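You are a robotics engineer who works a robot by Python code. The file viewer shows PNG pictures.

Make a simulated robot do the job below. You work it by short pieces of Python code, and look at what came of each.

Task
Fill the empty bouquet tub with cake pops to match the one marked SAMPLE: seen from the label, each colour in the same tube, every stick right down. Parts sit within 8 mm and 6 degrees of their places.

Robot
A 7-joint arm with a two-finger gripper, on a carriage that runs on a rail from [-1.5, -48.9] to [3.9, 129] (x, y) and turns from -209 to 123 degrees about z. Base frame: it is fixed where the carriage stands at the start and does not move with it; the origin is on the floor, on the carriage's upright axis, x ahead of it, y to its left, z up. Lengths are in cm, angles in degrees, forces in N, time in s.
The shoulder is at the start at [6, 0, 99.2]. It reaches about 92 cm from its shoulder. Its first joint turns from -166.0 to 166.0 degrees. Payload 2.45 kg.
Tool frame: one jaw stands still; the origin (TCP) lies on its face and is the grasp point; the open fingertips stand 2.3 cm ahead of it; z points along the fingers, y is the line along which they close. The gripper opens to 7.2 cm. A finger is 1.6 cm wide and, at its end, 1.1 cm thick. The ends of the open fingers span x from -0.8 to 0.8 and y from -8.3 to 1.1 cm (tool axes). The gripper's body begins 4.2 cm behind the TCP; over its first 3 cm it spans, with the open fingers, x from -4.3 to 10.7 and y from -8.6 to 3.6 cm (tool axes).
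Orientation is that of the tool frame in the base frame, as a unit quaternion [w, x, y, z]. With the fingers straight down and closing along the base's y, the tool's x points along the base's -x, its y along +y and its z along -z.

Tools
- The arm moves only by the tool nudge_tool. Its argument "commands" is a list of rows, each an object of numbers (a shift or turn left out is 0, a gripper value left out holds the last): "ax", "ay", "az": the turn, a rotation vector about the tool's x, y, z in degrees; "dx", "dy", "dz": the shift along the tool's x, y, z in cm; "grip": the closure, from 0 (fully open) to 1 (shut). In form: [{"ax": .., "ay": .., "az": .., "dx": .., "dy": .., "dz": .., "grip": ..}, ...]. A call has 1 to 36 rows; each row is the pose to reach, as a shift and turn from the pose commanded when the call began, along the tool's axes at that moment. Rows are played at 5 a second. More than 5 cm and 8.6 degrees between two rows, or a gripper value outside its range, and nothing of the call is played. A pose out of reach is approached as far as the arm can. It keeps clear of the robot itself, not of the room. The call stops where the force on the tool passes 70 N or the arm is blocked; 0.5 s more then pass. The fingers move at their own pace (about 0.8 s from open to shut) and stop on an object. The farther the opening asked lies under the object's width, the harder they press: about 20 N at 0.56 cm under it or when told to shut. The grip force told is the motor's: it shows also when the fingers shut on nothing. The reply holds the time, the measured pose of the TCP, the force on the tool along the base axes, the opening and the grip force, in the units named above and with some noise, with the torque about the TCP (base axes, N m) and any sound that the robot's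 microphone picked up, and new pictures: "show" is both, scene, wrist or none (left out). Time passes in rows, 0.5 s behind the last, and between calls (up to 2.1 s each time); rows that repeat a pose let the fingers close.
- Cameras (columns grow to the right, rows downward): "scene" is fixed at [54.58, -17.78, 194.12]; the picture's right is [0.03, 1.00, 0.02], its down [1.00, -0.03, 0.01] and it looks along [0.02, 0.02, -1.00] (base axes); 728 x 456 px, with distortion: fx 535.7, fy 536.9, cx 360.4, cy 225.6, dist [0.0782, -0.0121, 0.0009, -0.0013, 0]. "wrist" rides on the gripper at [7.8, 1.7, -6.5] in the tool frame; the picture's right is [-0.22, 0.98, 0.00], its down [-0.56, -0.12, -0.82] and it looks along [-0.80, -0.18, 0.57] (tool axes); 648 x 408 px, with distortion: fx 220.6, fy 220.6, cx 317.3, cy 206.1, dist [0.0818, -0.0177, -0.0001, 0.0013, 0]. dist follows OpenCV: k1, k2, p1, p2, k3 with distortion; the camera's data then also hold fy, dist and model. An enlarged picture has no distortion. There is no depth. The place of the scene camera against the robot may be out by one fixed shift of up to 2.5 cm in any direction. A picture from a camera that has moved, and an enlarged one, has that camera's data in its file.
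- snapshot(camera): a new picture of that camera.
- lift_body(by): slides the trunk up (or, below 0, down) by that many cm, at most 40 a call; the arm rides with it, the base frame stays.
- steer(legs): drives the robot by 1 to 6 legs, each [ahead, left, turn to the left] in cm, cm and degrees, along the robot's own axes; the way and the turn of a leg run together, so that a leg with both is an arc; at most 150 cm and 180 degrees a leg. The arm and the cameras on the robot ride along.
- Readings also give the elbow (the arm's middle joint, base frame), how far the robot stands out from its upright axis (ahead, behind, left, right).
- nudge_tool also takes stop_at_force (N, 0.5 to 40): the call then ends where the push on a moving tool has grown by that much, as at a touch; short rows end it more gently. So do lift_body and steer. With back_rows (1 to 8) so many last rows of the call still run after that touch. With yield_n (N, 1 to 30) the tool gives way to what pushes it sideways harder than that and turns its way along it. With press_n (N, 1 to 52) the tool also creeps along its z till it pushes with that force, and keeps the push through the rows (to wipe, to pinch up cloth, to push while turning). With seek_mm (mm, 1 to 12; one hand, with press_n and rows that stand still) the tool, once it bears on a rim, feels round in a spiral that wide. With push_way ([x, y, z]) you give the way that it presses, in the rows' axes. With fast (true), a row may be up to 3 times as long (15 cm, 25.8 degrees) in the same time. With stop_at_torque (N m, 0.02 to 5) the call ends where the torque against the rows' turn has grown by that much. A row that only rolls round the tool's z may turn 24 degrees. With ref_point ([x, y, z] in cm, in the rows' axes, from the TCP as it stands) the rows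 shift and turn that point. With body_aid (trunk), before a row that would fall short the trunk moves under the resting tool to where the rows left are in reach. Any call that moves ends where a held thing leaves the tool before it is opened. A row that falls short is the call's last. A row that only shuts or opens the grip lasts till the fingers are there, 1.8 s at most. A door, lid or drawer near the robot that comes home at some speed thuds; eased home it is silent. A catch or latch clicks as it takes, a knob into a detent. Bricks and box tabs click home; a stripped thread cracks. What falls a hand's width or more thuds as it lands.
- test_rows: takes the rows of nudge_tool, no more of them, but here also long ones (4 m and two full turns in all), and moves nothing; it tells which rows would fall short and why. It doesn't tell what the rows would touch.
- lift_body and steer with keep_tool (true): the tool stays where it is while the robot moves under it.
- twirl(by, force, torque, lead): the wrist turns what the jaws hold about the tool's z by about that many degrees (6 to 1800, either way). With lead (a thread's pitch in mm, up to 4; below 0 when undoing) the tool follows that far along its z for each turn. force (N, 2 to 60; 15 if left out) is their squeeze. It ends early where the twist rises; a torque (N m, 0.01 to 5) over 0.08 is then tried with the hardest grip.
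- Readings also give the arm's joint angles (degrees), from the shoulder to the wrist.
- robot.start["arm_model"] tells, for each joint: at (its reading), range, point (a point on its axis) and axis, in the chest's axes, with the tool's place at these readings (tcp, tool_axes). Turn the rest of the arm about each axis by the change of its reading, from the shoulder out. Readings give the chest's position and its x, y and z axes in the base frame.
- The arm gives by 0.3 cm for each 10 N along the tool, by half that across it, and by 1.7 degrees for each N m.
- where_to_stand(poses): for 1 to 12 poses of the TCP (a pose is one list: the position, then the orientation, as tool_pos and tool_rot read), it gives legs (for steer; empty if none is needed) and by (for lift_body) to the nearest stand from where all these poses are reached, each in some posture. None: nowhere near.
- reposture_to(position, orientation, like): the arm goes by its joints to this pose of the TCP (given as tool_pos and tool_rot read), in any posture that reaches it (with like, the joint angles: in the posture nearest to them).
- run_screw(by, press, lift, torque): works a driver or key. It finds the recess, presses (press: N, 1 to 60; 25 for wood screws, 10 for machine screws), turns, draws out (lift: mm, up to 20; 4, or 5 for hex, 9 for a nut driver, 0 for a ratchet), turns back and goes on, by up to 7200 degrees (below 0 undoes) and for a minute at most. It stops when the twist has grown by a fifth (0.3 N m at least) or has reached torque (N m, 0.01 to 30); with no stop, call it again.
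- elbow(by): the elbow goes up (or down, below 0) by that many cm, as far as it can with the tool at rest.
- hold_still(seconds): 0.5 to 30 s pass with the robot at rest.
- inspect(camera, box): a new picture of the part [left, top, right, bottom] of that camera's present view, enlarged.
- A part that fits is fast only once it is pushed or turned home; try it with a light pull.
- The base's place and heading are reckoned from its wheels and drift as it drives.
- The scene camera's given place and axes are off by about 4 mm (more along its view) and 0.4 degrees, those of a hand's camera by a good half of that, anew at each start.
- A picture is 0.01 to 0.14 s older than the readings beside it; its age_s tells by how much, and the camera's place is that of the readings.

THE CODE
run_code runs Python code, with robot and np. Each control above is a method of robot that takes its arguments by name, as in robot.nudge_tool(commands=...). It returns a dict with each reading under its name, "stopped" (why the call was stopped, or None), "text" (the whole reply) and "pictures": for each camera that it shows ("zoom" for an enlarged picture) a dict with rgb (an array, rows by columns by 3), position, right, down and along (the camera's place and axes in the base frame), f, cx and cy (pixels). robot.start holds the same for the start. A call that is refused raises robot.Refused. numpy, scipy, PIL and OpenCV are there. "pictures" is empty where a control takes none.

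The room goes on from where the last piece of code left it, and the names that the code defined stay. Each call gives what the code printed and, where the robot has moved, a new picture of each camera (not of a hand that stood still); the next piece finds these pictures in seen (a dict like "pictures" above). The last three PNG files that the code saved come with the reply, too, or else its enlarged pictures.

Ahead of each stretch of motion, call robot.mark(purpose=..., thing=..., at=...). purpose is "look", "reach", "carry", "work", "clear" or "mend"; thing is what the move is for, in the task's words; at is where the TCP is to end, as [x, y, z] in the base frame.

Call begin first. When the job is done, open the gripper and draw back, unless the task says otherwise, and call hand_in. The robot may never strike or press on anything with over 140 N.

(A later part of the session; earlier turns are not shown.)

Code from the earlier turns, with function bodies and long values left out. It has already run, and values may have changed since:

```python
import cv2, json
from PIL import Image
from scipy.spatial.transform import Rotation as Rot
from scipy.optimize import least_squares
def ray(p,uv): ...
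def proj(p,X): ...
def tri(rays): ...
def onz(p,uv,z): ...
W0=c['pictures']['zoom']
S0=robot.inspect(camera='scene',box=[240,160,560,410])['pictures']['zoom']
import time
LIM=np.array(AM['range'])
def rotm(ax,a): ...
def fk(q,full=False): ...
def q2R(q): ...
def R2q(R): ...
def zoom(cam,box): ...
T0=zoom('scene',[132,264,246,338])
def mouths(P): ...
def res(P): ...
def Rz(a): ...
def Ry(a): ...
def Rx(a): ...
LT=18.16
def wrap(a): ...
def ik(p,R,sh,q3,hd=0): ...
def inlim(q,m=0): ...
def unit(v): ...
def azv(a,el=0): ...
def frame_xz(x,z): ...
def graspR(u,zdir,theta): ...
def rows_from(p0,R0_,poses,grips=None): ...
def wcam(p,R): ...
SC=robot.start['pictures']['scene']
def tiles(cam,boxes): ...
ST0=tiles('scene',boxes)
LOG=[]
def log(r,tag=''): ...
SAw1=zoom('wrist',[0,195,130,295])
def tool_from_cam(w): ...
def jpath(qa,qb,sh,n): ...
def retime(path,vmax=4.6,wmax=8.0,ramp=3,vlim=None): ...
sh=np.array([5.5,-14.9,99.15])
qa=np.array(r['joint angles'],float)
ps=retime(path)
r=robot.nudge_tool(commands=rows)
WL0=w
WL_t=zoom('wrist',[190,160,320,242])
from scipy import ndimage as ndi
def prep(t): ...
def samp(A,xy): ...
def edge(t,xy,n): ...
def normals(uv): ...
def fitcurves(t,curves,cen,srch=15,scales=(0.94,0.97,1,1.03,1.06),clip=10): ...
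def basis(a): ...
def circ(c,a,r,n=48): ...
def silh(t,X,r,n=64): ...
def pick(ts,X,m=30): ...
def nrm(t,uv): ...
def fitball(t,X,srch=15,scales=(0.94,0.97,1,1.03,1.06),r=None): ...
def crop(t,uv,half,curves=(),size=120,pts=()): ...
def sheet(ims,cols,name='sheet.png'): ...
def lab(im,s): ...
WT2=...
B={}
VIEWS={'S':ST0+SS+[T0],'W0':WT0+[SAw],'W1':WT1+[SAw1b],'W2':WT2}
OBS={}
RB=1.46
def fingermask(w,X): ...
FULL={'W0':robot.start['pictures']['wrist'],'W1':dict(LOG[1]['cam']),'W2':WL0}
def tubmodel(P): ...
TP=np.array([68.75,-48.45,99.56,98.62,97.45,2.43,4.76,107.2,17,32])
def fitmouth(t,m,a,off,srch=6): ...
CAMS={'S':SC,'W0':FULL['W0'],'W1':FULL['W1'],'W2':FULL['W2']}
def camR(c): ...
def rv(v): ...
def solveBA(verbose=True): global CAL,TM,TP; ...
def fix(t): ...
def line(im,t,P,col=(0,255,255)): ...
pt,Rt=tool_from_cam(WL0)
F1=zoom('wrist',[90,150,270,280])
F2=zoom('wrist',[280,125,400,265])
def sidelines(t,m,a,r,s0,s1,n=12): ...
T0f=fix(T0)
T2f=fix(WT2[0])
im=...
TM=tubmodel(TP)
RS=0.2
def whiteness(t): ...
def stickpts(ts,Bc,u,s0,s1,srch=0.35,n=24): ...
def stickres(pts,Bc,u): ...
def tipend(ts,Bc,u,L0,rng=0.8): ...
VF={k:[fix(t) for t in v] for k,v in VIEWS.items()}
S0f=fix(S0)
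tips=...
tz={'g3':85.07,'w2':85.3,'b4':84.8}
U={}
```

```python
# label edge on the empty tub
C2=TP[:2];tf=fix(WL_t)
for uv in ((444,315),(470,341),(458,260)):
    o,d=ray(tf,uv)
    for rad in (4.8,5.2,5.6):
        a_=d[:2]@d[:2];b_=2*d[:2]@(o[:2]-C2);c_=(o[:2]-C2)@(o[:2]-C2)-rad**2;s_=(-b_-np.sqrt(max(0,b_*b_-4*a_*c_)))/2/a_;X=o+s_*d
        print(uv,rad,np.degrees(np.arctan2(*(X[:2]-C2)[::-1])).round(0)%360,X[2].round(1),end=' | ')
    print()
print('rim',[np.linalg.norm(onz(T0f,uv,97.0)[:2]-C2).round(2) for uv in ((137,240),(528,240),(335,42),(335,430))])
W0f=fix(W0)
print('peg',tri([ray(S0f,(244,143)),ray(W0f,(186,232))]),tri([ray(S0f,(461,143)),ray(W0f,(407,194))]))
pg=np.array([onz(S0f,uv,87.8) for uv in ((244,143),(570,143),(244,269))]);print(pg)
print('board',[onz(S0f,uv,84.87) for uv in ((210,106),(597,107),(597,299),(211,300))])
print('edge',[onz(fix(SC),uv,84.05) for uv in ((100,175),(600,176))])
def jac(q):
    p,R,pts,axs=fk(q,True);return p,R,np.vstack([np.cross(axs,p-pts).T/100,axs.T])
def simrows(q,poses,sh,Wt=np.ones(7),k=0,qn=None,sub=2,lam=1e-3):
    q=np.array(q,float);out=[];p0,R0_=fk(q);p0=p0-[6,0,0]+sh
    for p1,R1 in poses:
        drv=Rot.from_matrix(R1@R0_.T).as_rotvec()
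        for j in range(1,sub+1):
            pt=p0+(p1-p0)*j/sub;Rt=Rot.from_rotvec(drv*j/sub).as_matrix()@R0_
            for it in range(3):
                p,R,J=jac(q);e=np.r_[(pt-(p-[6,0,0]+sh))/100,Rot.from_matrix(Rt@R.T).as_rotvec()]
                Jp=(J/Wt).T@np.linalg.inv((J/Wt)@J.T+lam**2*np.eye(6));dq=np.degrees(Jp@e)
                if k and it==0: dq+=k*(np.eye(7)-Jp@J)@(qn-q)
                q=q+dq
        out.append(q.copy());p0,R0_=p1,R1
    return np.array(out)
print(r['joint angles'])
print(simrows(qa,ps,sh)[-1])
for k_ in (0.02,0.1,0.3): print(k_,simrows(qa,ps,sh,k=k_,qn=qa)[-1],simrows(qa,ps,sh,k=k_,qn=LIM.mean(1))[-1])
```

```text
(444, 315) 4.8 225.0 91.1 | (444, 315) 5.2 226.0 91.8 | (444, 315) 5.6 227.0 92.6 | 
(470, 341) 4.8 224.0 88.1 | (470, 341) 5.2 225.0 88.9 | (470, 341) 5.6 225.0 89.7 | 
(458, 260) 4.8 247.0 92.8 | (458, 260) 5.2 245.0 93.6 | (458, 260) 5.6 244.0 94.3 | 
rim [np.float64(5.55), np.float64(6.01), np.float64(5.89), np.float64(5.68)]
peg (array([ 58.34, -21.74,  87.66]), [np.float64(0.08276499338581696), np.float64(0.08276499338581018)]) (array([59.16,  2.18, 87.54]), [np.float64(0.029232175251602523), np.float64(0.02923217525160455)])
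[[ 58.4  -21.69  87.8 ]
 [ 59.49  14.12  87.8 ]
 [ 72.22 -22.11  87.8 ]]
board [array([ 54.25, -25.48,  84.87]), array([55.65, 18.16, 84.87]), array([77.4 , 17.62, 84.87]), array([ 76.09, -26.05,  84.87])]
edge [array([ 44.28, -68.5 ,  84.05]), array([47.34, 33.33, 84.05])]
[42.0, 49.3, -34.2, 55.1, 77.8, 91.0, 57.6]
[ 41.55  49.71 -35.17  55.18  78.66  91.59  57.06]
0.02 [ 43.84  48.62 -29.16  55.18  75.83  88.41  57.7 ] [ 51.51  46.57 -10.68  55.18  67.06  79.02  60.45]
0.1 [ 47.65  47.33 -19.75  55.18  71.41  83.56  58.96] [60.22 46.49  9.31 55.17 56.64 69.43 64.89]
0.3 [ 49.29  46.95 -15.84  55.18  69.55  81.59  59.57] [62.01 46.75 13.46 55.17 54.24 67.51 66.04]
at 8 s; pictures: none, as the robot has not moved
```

```python
LS=11.76;DM=8.3;ZT=84.07;ZB=84.87
# sample frame and its label edge
Sax=unit(np.cross(B['Sp_a']-B['Sg_b'],B['Sp_b']-B['Sg_b']));Sax*=np.sign(Sax[2]);Sc=B['Sy']-DM*Sax
e1=B['Sr_a']-B['Sy'];e1=unit(e1-Sax*(e1@Sax));e2=np.cross(Sax,e1);print('sample axis',Sax,'red dir az',np.degrees(np.arctan2(e1[1],e1[0])))
o,d=ray(fix(SAw1),(520,88));ss=np.linspace(40,120,8000);X=o+np.outer(ss,d)-Sc;h=X@Sax;rr=np.linalg.norm(X-np.outer(h,Sax),axis=1);i=np.argmax(rr<5.2);print('sample label edge at',np.degrees(np.arctan2(X[i]@e2,X[i]@e1)),h[i])
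SAMP=[Sc+Rz(0)@np.stack([e1,e2,Sax],1)@(Rz(-287.15)@(m+DM*a-TM['c'][0])) for m,a in TM.values()]
PEG=[pg[0]+(pg[1]-pg[0])*i/6+(pg[2]-pg[0])*j/2 for i in range(7) for j in range(3)]
bo=np.array([54.25,-25.48]);bx=unit([76.09-54.25,-26.05+25.48]);by=np.array([-bx[1],bx[0]])
def ground(P):
    q=P[:,:2]-bo;a=q@bx;b_=q@by
    def bs(dx,dy,dz):
        D=np.stack([dx,dy,dz],1);return np.linalg.norm(np.maximum(D,0),axis=1)+np.minimum(D.max(1),0)
    d1=bs(np.abs(a-10.92)-10.92,np.abs(b_-21.83)-21.83,P[:,2]-ZB)
    d2=bs(44.28+0.03*(P[:,1]+68.5)-P[:,0],P[:,1]-45,P[:,2]-ZT)
    return np.minimum(d1,d2)
POPS=['g1','g2','g3','g4','b1','b2','b3','b4','w1','w2','w','r1','r2','r3','p1','p2','p3','ps','yel','bl1','bl2']
def popsph(b_,u,L=LS): return [(*b_,RB+0.04)]+[(*(b_-s*u),0.22) for s in np.arange(1.6,L,0.4)]
def obstacles(left,placed,skip=None,skiptube=None):
    O=[];N=[]
    def add(l,n): O.extend(l);N.extend([n]*len(l))
    for k in left:
        if k!=skip: add(popsph(B[k],U[k]),k)
    for k in placed:
        if k!=skiptube: m,a=TM[k];add(popsph(m+DM*a,a,DM),'@'+k)
    for p in PEG: add([(p[0],p[1],z,0.65) for z in (85.5,86.3,87.1)],'peg')
    for k,(m,a) in TM.items():
        if k!=skiptube: add([(*(m-s*a),0.68) for s in (0.4,1.2)],'tube')
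    for z,rad in ((96.9,5.8),(95.5,5.7),(93,5.3),(90,5.0),(87,4.7)): add([(*(C2+rad*azv(a)[:2]),z,0.45) for a in range(0,360,10)],'tub')
    for p in SAMP: add([(*p,1.7)]+[(*(p+(Sc-5*Sax-p)*s),0.5) for s in (.2,.35,.5)],'sample')
    add([(*(Sc-5*Sax),6.5),(*(Sc-10*Sax),7)],'sample')
    return np.array(O),N
def gboxes(w):
    return np.array([[-.8,.8,0,1.1,-.3,2.3],[-1.05,1.05,0,1.6,-4.2,-.3],[-.8,.8,-w-1.1,-w,-.3,2.3],[-1.05,1.05,-w-1.6,-w,-4.2,-.3],
     [-2.5,2.5,-8.6,3.6,-8,-4.2],[-4.4,4.4,-4.4,4.4,-13,-6.5],[-5.4,0,-2.3,2.3,-11.5,-6.8],[0,10.7,-2.5,3.8,-10,-4.2]])
BN=['fix','fixb','mov','movb','slab','flange','box','cam','wrist','fore','upper']
def corners(bx_): return np.array([[b_[i],b_[2+j],b_[4+k]] for b_ in bx_ for i in (0,1) for j in (0,1) for k in (0,1)])
def segd(P,a,b_):
    v=b_-a;t=np.clip((P-a)@v/(v@v),0,1);return np.linalg.norm(P-a-np.outer(t,v),axis=1)
def clear(p,R,w,O,q=None,sh=None):
    """clearance per part: to obstacles, to ground"""
    bx_=gboxes(w);L=(O[:,:3]-p)@R;c=(bx_[:,0::2]+bx_[:,1::2])/2;h=(bx_[:,1::2]-bx_[:,0::2])/2
    D=np.abs(L[None]-c[:,None])-h[:,None];d=np.linalg.norm(np.maximum(D,0),axis=2)+np.minimum(D.max(2),0)-O[:,3]
    g=ground(corners(bx_)@R.T+p).reshape(-1,8).min(1)
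    Wc=p-LT*R[:,2];dw=np.linalg.norm(O[:,:3]-Wc,axis=1)-6.5-O[:,3];d=np.vstack([d,dw]);g=np.r_[g,ground(Wc[None])-6.5]
    if q is not None:
        pts=fk(q,True)[2]-[6,0,0]+sh;E=pts[3]
        d=np.vstack([d,segd(O[:,:3],E,Wc)-5.2-O[:,3],segd(O[:,:3],sh,E)-6.5-O[:,3]])
        g=np.r_[g,ground(np.linspace(E,Wc,8)).min()-5.2,ground(np.linspace(sh,E,8)).min()-6.5]
    return d.min(1),d.argmin(1),g
def pickpose(k,s,theta,roll,zs=1.7):
    u=U[k]
    if u[2]>0.9: zd=azv(roll)
    else: zd=rotm(u,np.radians(roll))@np.array([0,0,-1.])
    R=graspR(u,zd,theta);return B[k]-s*u-R@np.array([0,-RS,zs]),R
def inspose(tk,s,theta,appr,out=0,zs=1.7):
    m,a=TM[tk];n=rotm(unit(np.cross([0,0,1],a)) if a[2]<0.9999 else (1,0,0),np.arccos(min(1,a[2])))@azv(appr)
    R=graspR(a,n,theta);return m+(DM+out-s)*a-R@np.array([0,-RS,zs]),R
def why(d,i,g,N,first=0):
    j=first+np.argmin(d[first:]);return f'{BN[j]}-{N[i[j]]} {d[j]:.1f}'
O,N=obstacles(POPS,[])
for dz in (0,6,11):
    sh=np.array([5.55,-14.89,99.17+dz]);print('trunk',dz)
    for k in ('p3','p2','r3','b4','w2'):
        O,N=obstacles(POPS,[],k);best=[]
        for s in (3.2,4.5):
          for th in range(70,120,5):
            for ro in range(-40,41,5):
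                p,R=pickpose(k,s,th,ro,1.8);sol=ik(p,R,sh,0)
                if not sol or sol[0][3]<28: continue
                q=sol[0];d,i,g=clear(p,R,1.4,O,q,sh)
                best.append((min(g[0]*5,d[4:].min(),g[4:].min(),3)-abs(th-83)*.005,s,th,ro,q.round(0),g[[0,2]],why(d,i,g,N,4),g[4:].min().round(1)))
        best.sort(key=lambda x:-x[0]);print(k,best[0] if best else None)
```

```text
sample axis [-0.32  0.13  0.94] red dir az 157.0067229213711
sample label edge at -55.123817888632466 -11.976468490472236
trunk 0
p3 (np.float64(0.411938761946285), 3.2, 90, 30, array([   3.,   74.,    0.,   31.,   -1.,   55., -144.]), array([0.09, 1.33]), 'cam-p2 2.0', np.float64(4.3))
p2 (np.float64(2.175684072057279), 3.2, 105, 0, array([  -1.,   74.,    0.,   28.,  -40.,   76., -146.]), array([0.46, 0.46]), 'fore-bl1 2.6', np.float64(5.2))
r3 (np.float64(2.485809181797298), 4.5, 110, 0, array([ -5.,  68.,   0.,  41.,  -0.,  65., 114.]), array([0.55, 0.55]), 'fore-bl1 2.6', np.float64(5.1))
b4 (np.float64(2.516350279877846), 3.2, 95, -5, array([  0.,  71.,   0.,  33., -15.,  80.,  91.]), array([0.56, 0.35]), 'slab-peg 2.6', np.float64(5.1))
w2 (np.float64(-0.060592411679998154), 3.2, 115, 25, array([ -5.,  62.,   0.,  60.,  30.,  56., 121.]), array([0.05, 0.41]), 'wrist-bl1 0.1', np.float64(2.7))
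trunk 6
p3 (np.float64(0.411938761946285), 3.2, 90, 30, array([   3.,   78.,    0.,   31.,    2.,   50., -144.]), array([0.09, 1.33]), 'cam-p2 2.0', np.float64(4.3))
p2 (np.float64(2.175684072057279), 3.2, 105, 0, array([  -1.,   78.,    0.,   30.,  -38.,   70., -142.]), array([0.46, 0.46]), 'fore-bl1 3.6', np.float64(5.2))
r3 (2.89, 4.5, 105, 0, array([ -6.,  76.,   0.,  32.,  -6.,  69., 116.]), array([0.61, 0.61]), 'slab-peg 3.1', np.float64(5.5))
b4 (np.float64(2.516350279877846), 3.2, 95, -5, array([  0.,  75.,   0.,  35., -12.,  73.,  92.]), array([0.56, 0.35]), 'slab-peg 2.6', np.float64(5.1))
w2 (np.float64(-0.05273984652548677), 3.2, 115, 30, array([ -4.,  69.,   0.,  57.,  37.,  57., 115.]), array([0.02, 0.53]), 'wrist-bl1 0.1', np.float64(2.3))
trunk 11
p3 (np.float64(0.3474258477522818), 3.2, 85, 35, array([   5.,   84.,    0.,   29.,   16.,   47., -156.]), array([0.07, 1.5 ]), 'cam-p2 1.2', np.float64(3.9))
p2 (np.float64(1.92254373556438), 3.2, 110, 0, array([  -1.,   80.,    0.,   36.,  -43.,   58., -130.]), array([0.41, 0.41]), 'fore-bl1 3.5', np.float64(4.7))
r3 (2.89, 4.5, 105, 0, array([ -6.,  81.,   0.,  30.,  -5.,  66., 116.]), array([0.61, 0.61]), 'slab-peg 3.1', np.float64(5.5))
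b4 (np.float64(2.516350279877846), 3.2, 95, -5, array([  0.,  80.,   0.,  33., -11.,  69.,  93.]), array([0.56, 0.35]), 'slab-peg 2.6', np.float64(5.1))
w2 (np.float64(-0.05273984652548677), 3.2, 115, 30, array([ -4.,  74.,   0.,  55.,  39.,  55., 113.]), array([0.02, 0.53]), 'wrist-bl1 0.1', np.float64(2.3))
at 8 s; pictures: none, as the robot has not moved
```

```python
sh=np.array([5.55,-14.89,99.17])
COL={'c':'y','i3':'r','i1':'r','i5':'r','i0':'w','i2':'w','i4':'w','o5':'g','o6':'g','o4':'b','o7':'b','o3':'p','o8':'p','o2':'g','o9':'g','o1':'p','o10':'p','o0':'b','o11':'b'}
SCP=SC['position']+CAL['s6'][:3]
def visible(X,p,R,w,O):
    d=unit(SCP-X);P=X+np.outer(np.arange(0.6,40,0.5),d);bx_=gboxes(w);L=(P-p)@R;c=(bx_[:,0::2]+bx_[:,1::2])/2;h=(bx_[:,1::2]-bx_[:,0::2])/2
    D=np.abs(L[None]-c[:,None])-h[:,None];a=(np.linalg.norm(np.maximum(D,0),axis=2)+np.minimum(D.max(2),0)).min()
    Ob=O[O[:,3]>1];t=np.clip((Ob[:,:3]-X)@d,0,50);b_=(np.linalg.norm(Ob[:,:3]-X-np.outer(t,d),axis=1)-Ob[:,3]).min()
    return min(a,b_)
def inscost(tk,s,th,ap,O,N):
    cl=9;wy=''
    for out in (0,2.5,4.7):
        p,R=inspose(tk,s,th,ap,out,1.75);sol=ik(p,R,sh,0)
        if not sol or sol[0][3]<30 or not inlim(sol[0],12): return None
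        q=sol[0];d,i,g=clear(p,R,1.3 if out==0 else .4,O,q,sh);m=min(d.min(),g.min()-1)
        if m<cl: cl=m;wy=why(d,i,g,N) if d.min()<g.min()-1 else 'ground %.1f'%g.min()
    m_,a=TM[tk];vis=visible(m_+1.2*a,p,R,.4,np.vstack([O,[*(m_+(1.2+LS)*a),RB]]))
    return max(0,2.2-cl)**2+0.3*(vis<0.2)+max(0,35-q[5])*0.02+abs(ap)*0.003,cl,wy,vis,q
def pickcost(k,s,th,ro,O,N):
    p,R=pickpose(k,s,th,ro,1.75);sol=ik(p,R,sh,0)
    if not sol or sol[0][3]<28: return None
    q=sol[0];d,i,g=clear(p,R,1.3,O,q,sh);gf=min(g[:4]);df=d[:4].min();db=min(d[4:].min(),g[4:].min())
    st=U[k][2]>.9
    return max(0,2.2-db)**2+8*max(0,0.45-gf)**2*3+3*max(0,1.0-df)**2+abs(ro)*(0.002 if st else 0.006)+abs(th-(68 if st else 80))*0.004+0.05*(s-3.2)+(0 if inlim(q,10) else .3),db,why(d,i,g,N,4),gf,df,q
def search(k,tk,left,placed,top=1,ss=(3.2,4.2,5.2),verbose=True):
    O1,N1=obstacles(left,placed,k);O2,N2=obstacles([x for x in left if x!=k],placed,None,tk);res=[]
    for s in ss:
        for th in range(60,116,5):
            pc=[(pickcost(k,s,th,ro,O1,N1),ro) for ro in (range(-35,36,5) if U[k][2]<.9 else range(-50,61,10))];pc=[x for x in pc if x[0]]
            if not pc: continue
            a=min(pc,key=lambda x:x[0][0])
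            if a[0][0]>12: continue
            ic=[(inscost(tk,s,th,ap,O2,N2),ap) for ap in range(-30,31,10)];ic=[x for x in ic if x[0]]
            if not ic: continue
            b_=min(ic,key=lambda x:x[0][0]);res.append((a[0][0]+b_[0][0],s,th,a,b_))
    res.sort(key=lambda x:x[0])
    if verbose:
        for c,s,th,a,b_ in res[:top]:
            print(f'{k}->{tk} cost {c:.2f} s {s} th {th} roll {a[1]} [{a[0][2]} db {a[0][1]:.1f} gf {a[0][3]:.2f} df {a[0][4]:.1f} q567 {a[0][5][4:].round()}] appr {b_[1]} [{b_[0][2]} vis {b_[0][3]:.1f} q {b_[0][4][3:].round()}]')
        if not res: print(k,tk,'none')
    return res
SEQ=[('g1','o2'),('b4','o4'),('p2','o3'),('g3','o5'),('p3','o1'),('w','i2'),('r3','i1'),('yel','c'),('r2','i3'),('g2','o6'),('b3','o0'),('w2','i0'),('w1','i4'),('b1','o7'),('r1','i5'),('b2','o11'),('ps','o8'),('p1','o10'),('g4','o9')]
left=list(POPS);placed=[];t0=time.time()
for k,tk in SEQ:
    search(k,tk,left,placed);left.remove(k);placed.append(tk)
print(time.time()-t0)
```

```text
g1->o2 cost 0.33 s 3.2 th 80 roll 0 [cam-w1 2.6 db 2.6 gf 0.53 df 5.9 q567 [-20.  58. 118.]] appr 10 [mov-tub 3.6 vis -1.8 q [64. 40. 39. 90.]]
b4->o4 cost 0.92 s 3.2 th 95 roll -5 [slab-peg 2.5 db 2.5 gf 0.31 df 1.3 q567 [-15.  80.  91.]] appr 0 [box-tube 2.0 vis -1.4 q [58. 70. 42. 88.]]
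p2->o3 cost 2.34 s 3.2 th 95 roll 10 [flange-peg 5.2 db 5.1 gf 0.30 df 2.4 q567 [ -22.   73. -154.]] appr 0 [movb-@o2 1.0 vis -1.7 q [63. 70. 33. 79.]]
g3 o5 none
p3->o1 cost 4.48 s 3.2 th 90 roll 30 [fore-bl1 3.9 db 3.9 gf 0.05 df 10.2 q567 [  -1.   55. -144.]] appr -10 [fix-@o2 2.0 vis 0.1 q [ 98. 150.  44. -27.]]
w->i2 cost 4.33 s 3.2 th 90 roll -50 [cam-r2 0.2 db 0.2 gf 7.45 df 1.1 q567 [-125.  103.  -81.]] appr 0 [fix-@o4 2.4 vis 0.9 q [78. 98. 44. 48.]]
r3->i1 cost 3.45 s 5.2 th 95 roll -10 [slab-peg 1.8 db 1.8 gf 0.28 df 3.3 q567 [-26.  78. 122.]] appr -10 [box-tub 0.8 vis -0.3 q [ 96. 136.  55.  -7.]]
yel->c cost 0.22 s 3.2 th 75 roll -20 [box-g4 4.5 db 4.5 gf 7.58 df 4.7 q567 [-150.   74.  -33.]] appr 20 [fix-@i2 1.9 vis 1.4 q [75. 70. 69. 47.]]
r2->i3 cost 1.47 s 3.2 th 65 roll 0 [cam-bl2 3.3 db 3.3 gf 7.49 df 3.1 q567 [-149.   43.  -33.]] appr 30 [mov-@c 1.2 vis -1.0 q [34. 41. 95. 74.]]
g2->o6 cost 2.54 s 3.2 th 85 roll -5 [cam-bl1 1.7 db 1.7 gf 0.33 df 0.2 q567 [ -3.  32. 104.]] appr 30 [cam-sample 2.0 vis 0.7 q [42. 73. 99. 64.]]
b3->o0 cost 4.02 s 3.2 th 70 roll 0 [cam-peg 1.9 db 1.9 gf 0.27 df -0.0 q567 [ -3.  53. -66.]] appr 0 [fix-@o1 2.2 vis 0.9 q [106. 142.  38. -21.]]
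w2->i0 cost 5.29 s 3.2 th 105 roll 10 [flange-bl2 1.4 db 1.4 gf 0.05 df 1.9 q567 [  2.  60. 138.]] appr -10 [flange-tub 1.5 vis -0.4 q [104. 125.  97. -29.]]
w1->i4 cost 0.15 s 3.2 th 80 roll 0 [wrist-@o0 3.0 db 3.0 gf 1.16 df 5.5 q567 [-18.  66.  60.]] appr 10 [mov-@c 1.9 vis 1.5 q [87. 92. 78. 30.]]
b1->o7 cost 0.92 s 3.2 th 80 roll 0 [cam-r1 1.9 db 1.9 gf 0.36 df 0.7 q567 [-11.  44. 107.]] appr 20 [fix-@o6 1.9 vis 0.0 q [72. 82. 99. 38.]]
r1->i5 cost 0.45 s 3.2 th 75 roll 20 [cam-bl1 2.2 db 2.2 gf 7.60 df 2.6 q567 [144.  69. -12.]] appr 10 [fix-@i4 1.6 vis 1.0 q [98. 97. 74. 13.]]
b2->o11 cost 0.11 s 3.2 th 80 roll 0 [cam-peg 2.8 db 2.8 gf 0.50 df 0.8 q567 [-16.  46. 133.]] appr 0 [mov-@o0 2.2 vis 0.9 q [114. 121.  85. -33.]]
ps->o8 cost 0.41 s 3.2 th 65 roll 0 [box-peg 5.3 db 5.3 gf 7.58 df 4.7 q567 [-131.   36.  -48.]] appr -30 [mov-@i4 2.1 vis -0.1 q [108. 139.  52.  30.]]
p1->o10 cost 0.28 s 4.2 th 95 roll -10 [cam-peg 5.4 db 5.1 gf 0.43 df 3.2 q567 [ -34.   31. -160.]] appr 30 [fix-@i5 2.1 vis 1.7 q [ 90.  65. 125. -32.]]
g4->o9 cost 0.51 s 3.2 th 75 roll 0 [cam-peg 2.2 db 2.2 gf 0.47 df 4.0 q567 [-24.  49. 117.]] appr 20 [mov-@o10 1.5 vis 0.7 q [ 97.  80. 108.  -9.]]
33.734248876571655
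at 8 s; pictures: none, as the robot has not moved
```

```python
STATE=dict(left=list(POPS),placed=[],q=np.array(r['joint angles'],float),w=7.2)
def cur():
    w=robot.snapshot(camera='wrist')['pictures']['wrist'];return tool_from_cam(w)
def bez(P,t):
    P=np.array(P,float)
    while len(P)>1: P=P[:-1]*(1-t)+P[1:]*t
    return P[0]
def sstep(t,a=0,b=1): t=np.clip((t-a)/(b-a),0,1);return 0.5*t+0.5*t*t*(3-2*t)
def mkpath(pa,Ra,outv,pb,Rb,inv,ori,h0=5,h1=5,bump=0,vo=1.8,vi=1.6,a=0.05,b=0.92,side=(0,0,0)):
    """straight out, curve, straight in.  ori(t) gives the orientation"""
    path=[];vl=[];A=pa+outv;Bp=pb+inv;no=np.linalg.norm(outv);ni=np.linalg.norm(inv)
    if no>0:
        for t in np.linspace(0,1,8,endpoint=False): path.append((pa+t*outv,Ra));vl.append(vo*(1+.6*t))
    c0=A+(unit(outv)*h0 if no>0 else (Bp-A)*.15);c1=Bp+(unit(inv)*h1 if ni>0 else (A-Bp)*.15);mid=(c0+c1)/2+np.array([0,0,bump])+side
    for t in np.linspace(0,1,80):
        path.append((bez([A,c0,mid,c1,Bp],t),ori(sstep(t,a if no>0 else 0,b if ni>0 else 1))));vl.append(min(4.7,(vo*1.6+12*t) if no>0 else 9,(vi*1.6+12*(1-t)) if ni>0 else 9))
    if ni>0:
        for t in np.linspace(0,1,9)[1:]: path.append((Bp-t*inv,Rb));vl.append(vi*(1.6-.6*t))
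    return path,np.array(vl)
def ori_slerp(Ra,Rb):
    v=Rot.from_matrix(Rb@Ra.T).as_rotvec();return lambda t:Rot.from_rotvec(v*t).as_matrix()@Ra
def ori_joint(Ra,Rb,qa,qb):
    ea=Rot.from_matrix(Ra@fk(qa)[1].T).as_rotvec();eb=Rot.from_matrix(Rb@fk(qb)[1].T).as_rotvec()
    return lambda t:Rot.from_rotvec(ea*(1-t)+eb*t).as_matrix()@fk(qa+(qb-qa)*t)[1]
def held_spheres(s,th,zs=1.75):
    t=np.radians(th);u=np.array([np.sin(t),0,-np.cos(t)]);return np.array(popsph(np.array([0,-RS,zs])+s*u,u))
def checkrows(ps,qs,ws,O,N,held=None,p0=None):
    out=[]
    for i,((p,R),q) in enumerate(zip(ps,qs)):
        d,ii,g=clear(p,R,ws[i],O,q,sh);j=d.argmin();jg=g.argmin();c=[(d[j],f'{BN[j]}-{N[ii[j]]}'),(g[jg],f'{BN[jg]}-ground')]
        if held is not None:
            H=held[:,:3]@R.T+p;D=np.linalg.norm(H[:,None]-O[None,:,:3],axis=2)-held[:,3:4]-O[None,:,3];c.append((D.min(),'pop-'+N[D.min(0).argmin()]));c.append(((ground(H)-held[:,3]).min(),'pop-ground'))
        out.append(min(c))
    return out
def plan(pa,Ra,qa,outv,pb,Rb,inv,O,N,w=1.3,held=None,want=2.5,branches=(0,),opts=None,verbose=True,**kw):
    cands=[];oris=[('slerp',ori_slerp(Ra,Rb))]
    for br in branches:
        sol=ik(pb,Rb,sh,np.clip(qa[2],-20,20))
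        if sol: oris.append((f'joint{br}',ori_joint(Ra,Rb,qa,sol[br])))
    for nm,ori in oris:
        for h0,h1,bump in (opts or [(4,4,0),(7,7,0),(10,10,4),(14,14,8)]):
            path,vl=mkpath(pa,Ra,np.array(outv,float),pb,Rb,np.array(inv,float),ori,h0,h1,bump,**kw);ps=retime(path,4.7,8.2,2.5,vl);ps[-1]=(pb,Rb)
            qs=simrows(qa,ps,sh,sub=2,lam=0.01);lm=np.minimum(qs-LIM[:,0],LIM[:,1]-qs).min();dq=np.abs(np.diff(np.vstack([qa,qs]),axis=0)).max()
            ws=np.full(len(ps),w) if np.isscalar(w) else w(len(ps));cs=checkrows(ps,qs,ws,O,N,held)
            free=[c for c,(p,R) in zip(cs,ps) if np.linalg.norm(p-pa)>np.linalg.norm(outv)+2 and np.linalg.norm(p-pb)>np.linalg.norm(inv)+2] or [(9,'')]
            cl=min(free);cost=len(ps)+20*max(0,want-cl[0])**2+3*max(0,8-lm)+1.5*max(0,dq-14)+0.15*max(0,abs(qs[-1][2])-25)+100*max(0,-min(cs)[0])
            cands.append(dict(cost=cost,ps=ps,qs=qs,cs=cs,ws=ws,txt=f'{nm} h{h0},{h1},{bump} rows {len(ps)} free {cl[0]:.1f} {cl[1]} min {min(cs)[0]:.2f} {min(cs)[1]} lim {lm:.0f} dq {dq:.0f} q {qs[-1].round()}'))
            if cl[0]>=want: break
    cands.sort(key=lambda c:c['cost'])
    if verbose:
        for c in cands[:verbose]: print('  ',c['txt'])
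    return cands[0]
def gr(wd): return float(np.clip(1-wd/7.2,0,1))
k,tk='g1','o2';s,th,ro=3.2,80,0
pg_,Rg=pickpose(k,s,th,ro,1.75);O,N=obstacles(STATE['left'],STATE['placed'],k)
pc,Rcur=cur()
yoff=Rg[:,1]*0.4
P1=plan(pc,Rcur,STATE['q'],[0,0,0],pg_+yoff+[0,0,3.5],Rg,[0,0,2],O,N,w=lambda n:np.linspace(7.2,1.4,n),want=4,verbose=3)
print(pg_);print([(round(c[0],1),c[1]) for c in P1['cs']])
n=len(P1['ps']);rows=rows_from(pc,Rcur,P1['ps'],[gr(x) for x in np.interp(np.arange(n),[0,n*.6],[6.5,1.4])]);print(robot.test_rows(commands=rows)['text'])
Image.new('RGB',(8,8)).save('a.png')
```

```text
joint0 h4,4,0 rows 15 free 4.4 fix-tub min 4.03 fix-ground lim 54 dq 7 q [-11.  54. -51.  85.  19.  75.  80.]
   slerp h4,4,0 rows 15 free 4.4 fix-tub min 4.03 fix-ground lim 55 dq 6 q [-12.  55. -53.  85.  21.  76.  78.]
[ 59.95 -32.63  86.96]
[(np.float64(12.8), 'fix-sample'), (np.float64(12.4), 'fix-sample'), (np.float64(11.9), 'fix-sample'), (np.float64(12.6), 'fix-sample'), (np.float64(11.5), 'fix-tub'), (np.float64(9.1), 'fix-tub'), (np.float64(7.0), 'fix-tub'), (np.float64(5.3), 'fix-tub'), (np.float64(4.4), 'fix-tub'), (np.float64(5.4), 'fix-tub'), (np.float64(6.4), 'cam-tub'), (np.float64(7.4), 'cam-tub'), (np.float64(5.6), 'fix-ground'), (np.float64(4.4), 'fix-ground'), (np.float64(4.0), 'fix-ground')]
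every row is in reach
at 8 s; pictures: scene, wrist, a.png
```

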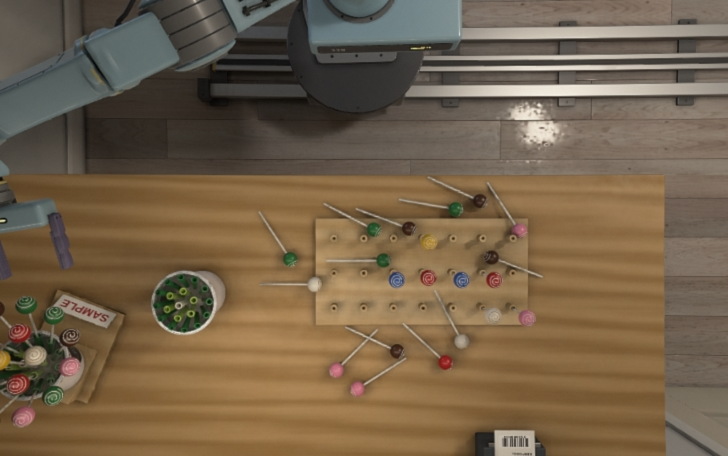

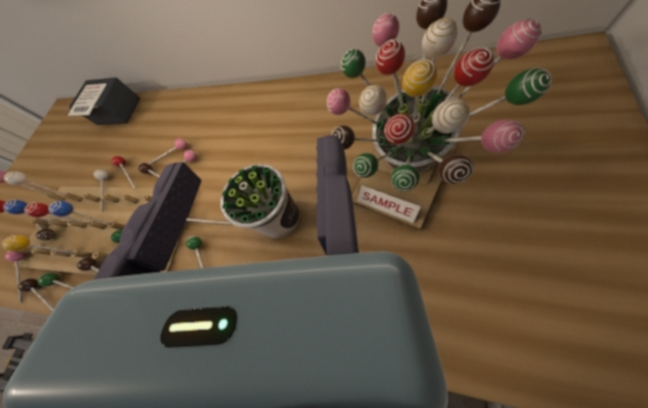

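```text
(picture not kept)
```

```python
def run(rows,tag='',**kw):
    r=robot.nudge_tool(commands=rows,**kw);w=log(r,tag);p,R=tool_from_cam(w)
    STATE.update(q=np.array(r['joint angles'],float),p=p,R=R,w=r['gripper_width'],r=r,wp=w)
    extra=[l for l in r['text'].split('\n') if not l.startswith(('clock','tool_','wrist_force','ft_','gripper_w','finger_f','joint angles','elbow','joints allow','trunk','robot x','stands','chest'))]
    print(f"[{tag}] t={r['clock']} p={p} F={r['wrist_force']} w={r['gripper_width']} ff={r['finger_force']} q={STATE['q'].round()} stop={r['stopped']} {extra}")
    return r
def perr(p,R): return (STATE['p']-p).round(2),Rot.from_matrix(STATE['R']@R.T).as_rotvec(degrees=True).round(2)
robot.mark(purpose='reach',thing='green cake pop',at=pg_.round(1).tolist())
r=run(rows,'hover g1');print(perr(*P1['ps'][-1]))
G3=zoom('scene',[190,170,370,310])
WT3=tiles('wrist',[[x,y,x+160,y+100] for y in (0,80,160) for x in (0,122,244,366,488)])
Image.fromarray(G3['rgb']).save('a.png')
t=fix(zoom('wrist',[200,60,420,260]));im=t['rgb'].copy();line(im,t,[B[k],B[k]-LS*U[k]]);sl=silh(t,B[k],RB);[cv2.circle(im,tuple(map(int,p)),1,(0,255,255),-1) for p in sl];Image.fromarray(im).save('b.png')
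```

```text
[hover g1] t=11.5 p=[ 60.17 -33.09  90.06] F=[0.1, 0.4, 0.1] w=1.39 ff=0.0 q=[-12.  54. -52.  86.  20.  75.  79.] stop=None []
(array([ 0.  , -0.13, -0.4 ]), array([-0.17, -0.02,  0.12]))
at 11 s; pictures: scene, wrist, a.png, b.png
```

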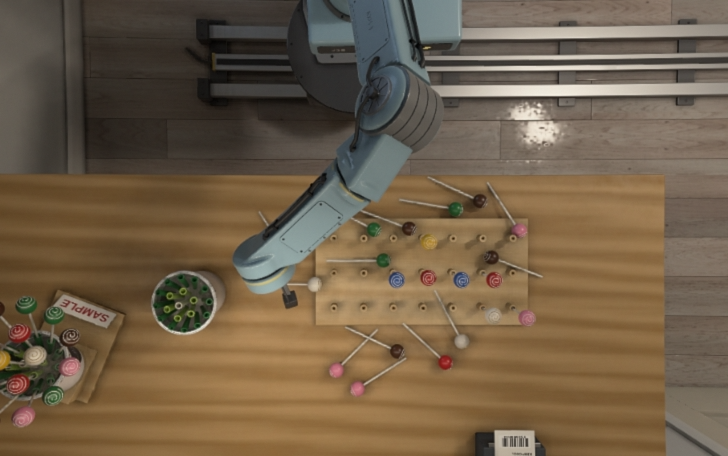

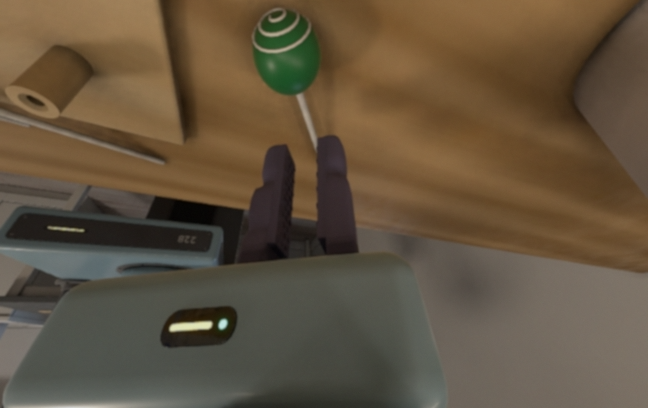

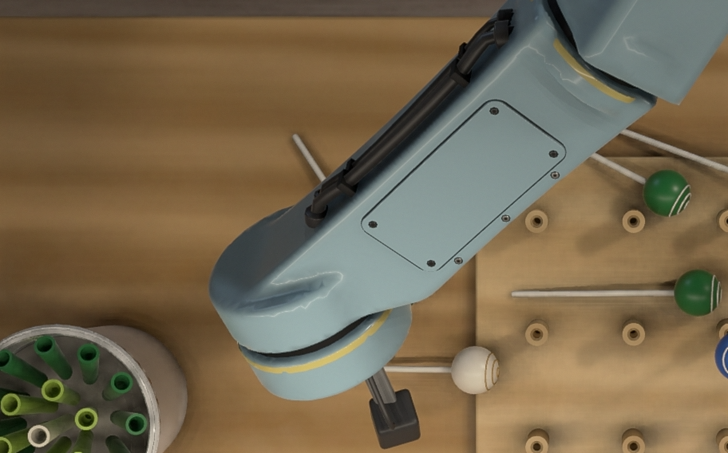

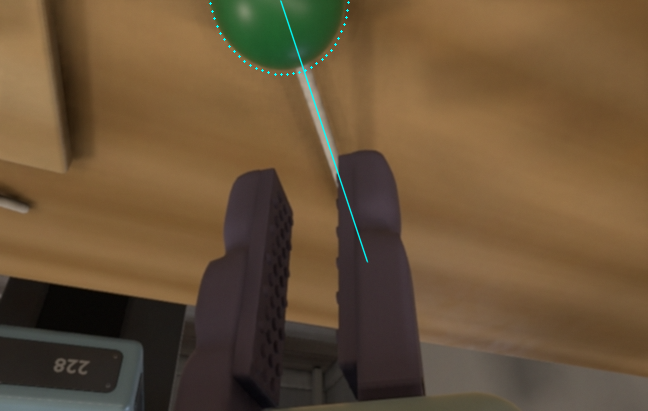

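```python
def addview(name,w,items,box=54):
    CAMS[name]={k_:v for k_,v in w.items() if k_!='rgb'};ims=[];wf=fix(w)
    for k_ in items:
        X=B[k_] if k_ in B else TM[k_][0];u,v=proj(wf,X)[0];rpx=220*1.5/np.linalg.norm(X-wf['position'])*2.2 if k_ in B else 0;hb=max(34,rpx)
        x0=np.clip(u-hb*1.6,0,648-hb*3.2);y0=np.clip(v-hb,0,408-2*hb);t=zoom('wrist',[x0,y0,x0+hb*3.2,y0+2*hb]);tf=fix(t)
        if k_ in B: c_,s_,q_=fitball(tf,X,20,(0.97,1,1.03));cv=[c_+(silh(tf,X,RB)-proj(tf,X)[0])*s_];hh=170
        else: c_,s_,q_=fitmouth(tf,*TM[k_],np.zeros(2),12);cv=[c_+(proj(tf,circ(*TM[k_],.4))-proj(tf,X)[0])*s_];hh=60
        OBS[name,k_]=(nrm(t,c_),s_,q_);ims.append(lab(crop(t,c_,hh,cv,120),f'{k_} {s_:.3f} {q_:.1f}'));print(k_,(c_-proj(tf,X)[0])/t['f']*np.linalg.norm(X-wf['position']),end='; ')
    print();return ims
ims=addview('W3',STATE['wp'],['g1']);sheet(ims,1)
solveBA();print(B['g1'])
t=fix(zoom('scene',[255,270,335,320]));im=t['rgb'].copy();p,R=STATE['p'],STATE['R']
for z in (-5,-9): line(im,t,[p+R@np.array(v) for v in [(7,0.2,z),(10.7,0.2,z),(10.7,3.6,z),(7,3.6,z),(7,0.2,z)]])
Image.fromarray(im).save('a.png')
```

```text
g1 [-0.06 -0.13]; 
scene [-0.23 -0.01  1.08 -0.04 -0.1  -0.01] [0.12 0.19 0.18 0.06 0.1  0.1 ] 
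wrist [-0.12  0.26  0.18  0.05  0.03  0.14] [0.07 0.11 0.08 0.04 0.05 0.11] 
drift 0.0017022617009470379 
tub [ 68.95 -48.94  99.34  98.41  97.23   2.46   4.79 107.14] [0.1  0.06 0.07 0.07 0.07 0.01 0.01 0.11] 
views [[-0.01  0.   -0.    0.01  0.01  0.02]
 [-0.   -0.    0.02 -0.   -0.02  0.  ]
 [ 0.01  0.01 -0.02 -0.    0.01 -0.02]
 [ 0.   -0.    0.   -0.    0.    0.  ]] 
med err 0.3410086349012327 [(('S', 'p2'), np.float64(1.7)), (('W0', 'p3'), np.float64(1.7)), (('W2', 'p3'), np.float64(1.6)), (('S', 'p3'), np.float64(1.6)), (('W2', 'p2'), np.float64(1.5)), (('W1', 'r1'), np.float64(1.4)), (('W1', 'yel'), np.float64(1.4)), (('W0', 'r3'), np.float64(1.3))]
[ 62.48 -30.82  85.45]
at 11 s; pictures: sheet.png, a.png
```

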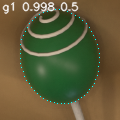

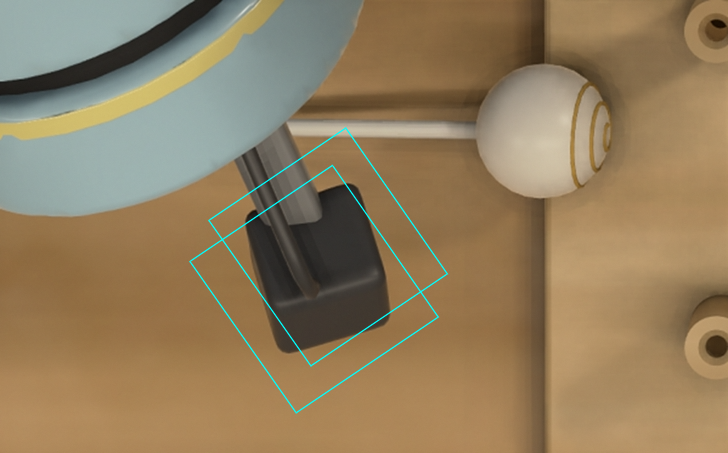

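```python
ZT=84.0;ZB=84.8;C2=TP[:2].copy()
def gboxes(w):
    return np.array([[-.8,.8,0,1.1,-.3,2.3],[-1.05,1.05,0,1.6,-4.2,-.3],[-.8,.8,-w-1.1,-w,-.3,2.3],[-1.05,1.05,-w-1.6,-w,-4.2,-.3],
     [-2.5,2.5,-8.6,3.6,-8,-4.2],[-4.4,4.4,-4.4,4.4,-13,-6.5],[-5.4,0,-2.3,2.3,-11.5,-6.8],[6.8,10.7,0.1,3.7,-9.4,-4.6],[3,8.8,-0.2,2.8,-11.5,-6.5]])
BN=['fix','fixb','mov','movb','slab','flange','box','cam','stalk','wrist','fore','upper']
U['g1']=unit(U['g1']*[1,1,0]+[0,0,np.tan(np.radians(6.1))])
pg_,Rg=pickpose(k,s,th,ro,1.75)
def lin(pa,Ra,pb,Rb,fr):
    o=ori_slerp(Ra,Rb);return [(pa+(pb-pa)*f,o(f)) for f in fr]
ps=lin(STATE['p'],STATE['R'],pg_+Rg[:,1]*0.3,Rg,[.3,.65,.9,1])
r=run(rows_from(STATE['p'],STATE['R'],ps),'down g1',stop_at_force=6);print(perr(*ps[-1]))
def inhand_view(Bc,u,name='b.png'):
    t=fix(zoom('wrist',[200,40,420,220]));im=np.clip(t['rgb']*1.4,0,255).astype(np.uint8);line(im,t,[Bc,Bc-LS*u]);[cv2.circle(im,tuple(map(int,p)),1,(0,255,255),-1) for p in silh(t,Bc,RB)];Image.fromarray(im).save(name);return t
t=inhand_view(B[k],U[k]);print((B[k]-STATE['p'])@STATE['R'],U[k]@STATE['R'])
```

```text
[down g1] t=13.2 p=[ 60.26 -32.81  87.1 ] F=[-0.1, -0.2, -0.5] w=1.39 ff=0.1 q=[-11.  57. -50.  87.  24.  71.  79.] stop=None []
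(array([0.11, 0.06, 0.25]), array([ 0.14, -0.19,  0.18]))
[ 3.04 -0.49  1.47] [ 0.99  0.   -0.17]
at 13 s; pictures: scene, wrist, b.png
```

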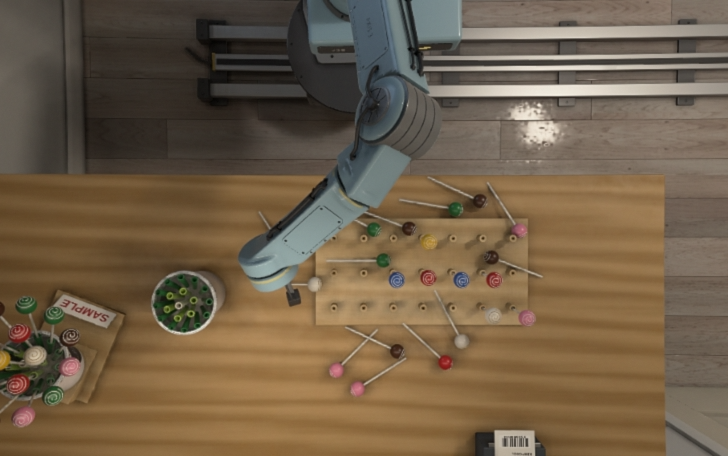

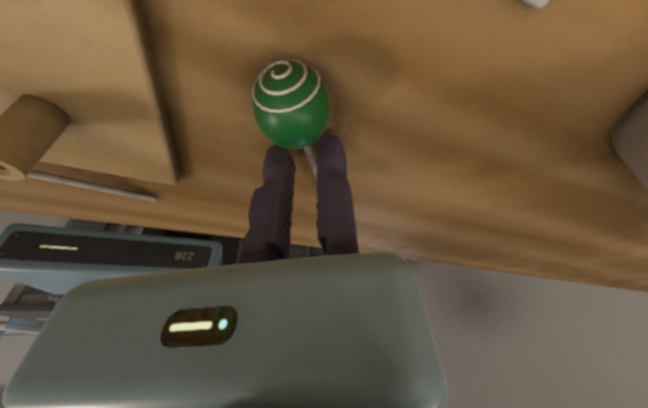

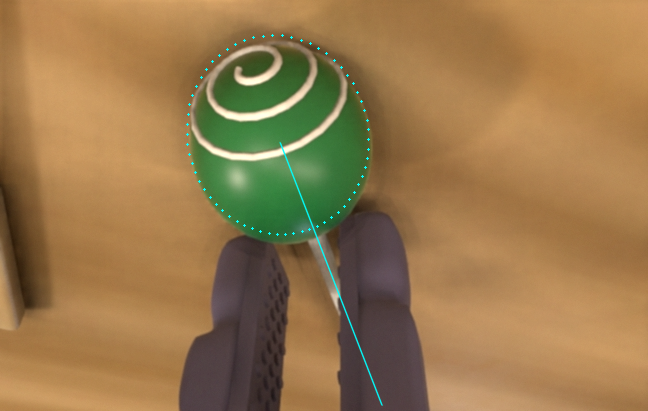

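```python
for L in LOG: print(L['tag'],tool_from_cam(L['cam'])[0],L['r']['tool_pos'],L['cam'].get('age_s'),L['r']['chest position'])
for i in range(3):
    rr=robot.snapshot(camera='wrist');w=rr['pictures']['wrist'];print(tool_from_cam(w)[0],w['age_s'],rr['text'],rr['taken']);time.sleep(1)
print(tool_from_cam(seen['wrist'])[0])
for t_ in WT3[:3]+WT3[-1:]: print(tool_from_cam(t_)[0],t_['age_s'])
ims=addview('W4',w,['g1']);sheet(ims,1)
```

```text
start [ 41.02  18.16 122.88] [40.99, 18.11, 123.14] 0.032 [-0.0, 0.2, 99.23]
steer [ 40.55   3.29 122.87] [40.43, 3.29, 122.98] 0.041 [-0.53, -14.89, 99.15]
look [ 58.98 -66.09 118.24] [59.02, -66.04, 118.27] 0.035 [-0.44, -14.89, 99.18]
hover g1 [ 60.17 -33.09  90.06] [59.96, -33.02, 90.35] 0.04 [-0.44, -14.89, 99.13]
down g1 [ 60.26 -32.81  87.1 ] [60.07, -32.73, 87.14] 0.035 [-0.44, -14.89, 99.13]
[ 60.26 -32.81  87.1 ] 0.035 taken 
[ 60.26 -32.81  87.1 ] 0.035 taken 
[ 60.26 -32.81  87.1 ] 0.035 taken 
[ 60.26 -32.81  87.1 ]
[ 60.17 -33.09  90.06] 0.04
[ 60.17 -33.09  90.06] 0.04
[ 60.17 -33.09  90.06] 0.04
[ 60.17 -33.09  90.06] 0.04
g1 [0.05 0.19];
at 13 s; pictures: sheet.png
```

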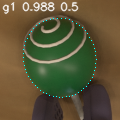

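```python
for i in range(4):
    rr=robot.hold_still(seconds=0.5);w=log(rr,'still');p,R=tool_from_cam(w)
    t=zoom('wrist',[220,40,380,160]);tf=fix(t);c_,s_,q_=fitball(tf,B[k],20,(0.97,1,1.03))
    pf,Rf=fk(np.array(rr['joint angles']))
    print(p,rr['tool_pos'],pf+rr['chest position'],Rot.from_matrix(R@Rg.T).as_rotvec(degrees=True),Rot.from_matrix(q2R(rr['tool_rot'])@Rg.T).as_rotvec(degrees=True),(nrm(t,c_)*100).round(2),round(s_,3),rr['wrist_force'],rr['joint angles'])
print(OBS['W4','g1'][0]*100)
Image.new('RGB',(8,8)).save('a.png')
```

```text
[ 60.25 -32.82  87.11] [60.06, -32.74, 87.14] [ 60.23 -32.57  87.09] [ 0.13 -0.18  0.19] [ 0.08 -0.15  0.06] [-11.26 -43.56] 0.999 [-0.7, -0.4, -0.3] [-11.3, 56.7, -50.2, 86.9, 24.3, 70.8, 78.9]
[ 60.26 -32.82  87.12] [60.06, -32.74, 87.15] [ 60.23 -32.58  87.09] [ 0.13 -0.19  0.19] [ 0.08 -0.15  0.06] [-11.29 -43.55] 0.998 [0.0, -0.3, -0.2] [-11.3, 56.7, -50.2, 86.9, 24.3, 70.8, 78.9]
[ 60.25 -32.83  87.11] [60.06, -32.74, 87.15] [ 60.23 -32.58  87.09] [ 0.13 -0.18  0.19] [ 0.08 -0.15  0.06] [-11.27 -43.6 ] 0.998 [0.2, 0.1, 0.1] [-11.3, 56.7, -50.2, 86.9, 24.3, 70.8, 78.9]
[ 60.25 -32.83  87.11] [60.06, -32.74, 87.15] [ 60.23 -32.58  87.09] [ 0.13 -0.18  0.19] [ 0.08 -0.15  0.06] [-11.29 -43.61] 0.998 [-0.3, 0.3, 0.2] [-11.3, 56.7, -50.2, 86.9, 24.3, 70.8, 78.9]
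[-11.22 -43.24]
at 15 s; pictures: scene, wrist, a.png
```

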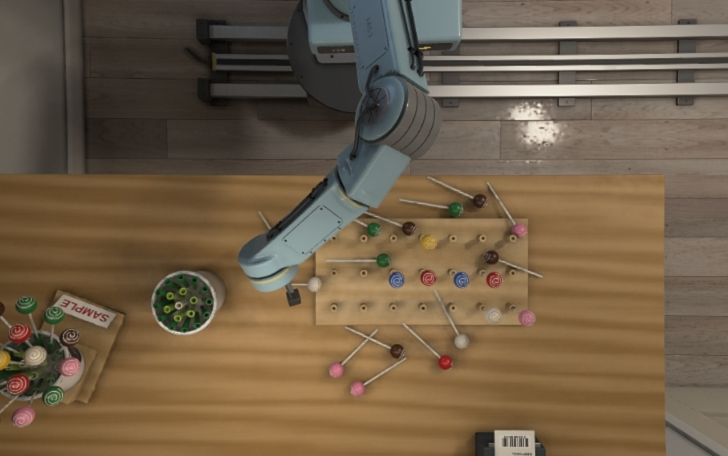

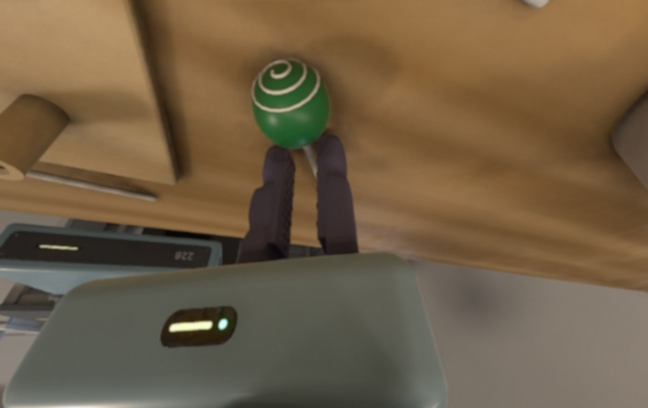

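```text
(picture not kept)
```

```python
for L in LOG[:6]:
    pf,Rf=fk(np.array(L['r']['joint angles']));p,R=tool_from_cam(L['cam'])
    print(L['tag'],'cam-fk',p-pf,'read-fk',np.array(L['r']['tool_pos'])-pf,Rot.from_matrix(R@Rf.T).as_rotvec(degrees=True),Rot.from_matrix(q2R(L['r']['tool_rot'])@Rf.T).as_rotvec(degrees=True))
WT4=tiles('wrist',[[x,y,x+160,y+100] for y in (0,80,160) for x in (0,122,244,366,488)])
pegc=tri([ray(fix(S0),(244,143)),ray(fix(W0),(186,232))])[0]
pts={'peg':pegc,'corner':np.array([*bo,84.8]),'g2tip':B['g2']-LS*U['g2']-[0,0,.08],'g1':B['g1']}
ims=[]
for ts in (WT3,WT4):
    tsf=[fix(t) for t in ts]
    for n_,X in pts.items():
        t=pick(tsf,X,5);uv=proj(t,X)[0]
        cv=[proj(t,circ(X,[0,0,1],.6))] if n_=='peg' else [silh(t,X,RB)] if n_=='g1' else []
        ims.append(lab(crop(t,uv,100 if n_!='g1' else 200,cv,200,[uv]),n_+' %.3f'%(np.linalg.norm(X-t['position'])/t['f'])))
sheet(ims,4)
```

```text
start cam-fk [ 0.02 -0.03 99.1 ] read-fk [-0.01 -0.08 99.36] [ 0.02  0.08 -0.  ] [-0.1  -0.04 -0.01]
steer cam-fk [ -0.45 -14.89  99.09] read-fk [ -0.57 -14.9   99.2 ] [0.09 0.07 0.03] [-0.1  -0.04 -0.01]
look cam-fk [ -0.38 -14.95  99.19] read-fk [ -0.34 -14.91  99.22] [ 0.11 -0.05 -0.01] [ 0.06 -0.14  0.04]
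hover g1 cam-fk [ -0.4  -15.11  98.91] read-fk [ -0.6  -15.04  99.2 ] [-0.11  0.04 -0.06] [-0.01  0.07  0.  ]
down g1 cam-fk [ -0.4  -15.13  99.14] read-fk [ -0.6  -15.05  99.18] [-0.   -0.04  0.09] [-0.06  0.01 -0.03]
still cam-fk [ -0.42 -15.13  99.15] read-fk [ -0.61 -15.06  99.18] [-0.01 -0.03  0.09] [-0.06  0.01 -0.03]
Traceback (most recent call last):
  File "code28", line 12, in <module>
    t=pick(tsf,X,5);uv=proj(t,X)[0]
                       ~~~~^^^^^
  File "code3", line 14, in proj
    X=np.atleast_2d(X)-p['position']
                       ~^^^^^^^^^^^^
TypeError: 'NoneType' object is not subscriptable
at 15 s; pictures: 148_zoom.png, 149_zoom.png, 150_zoom.png
```

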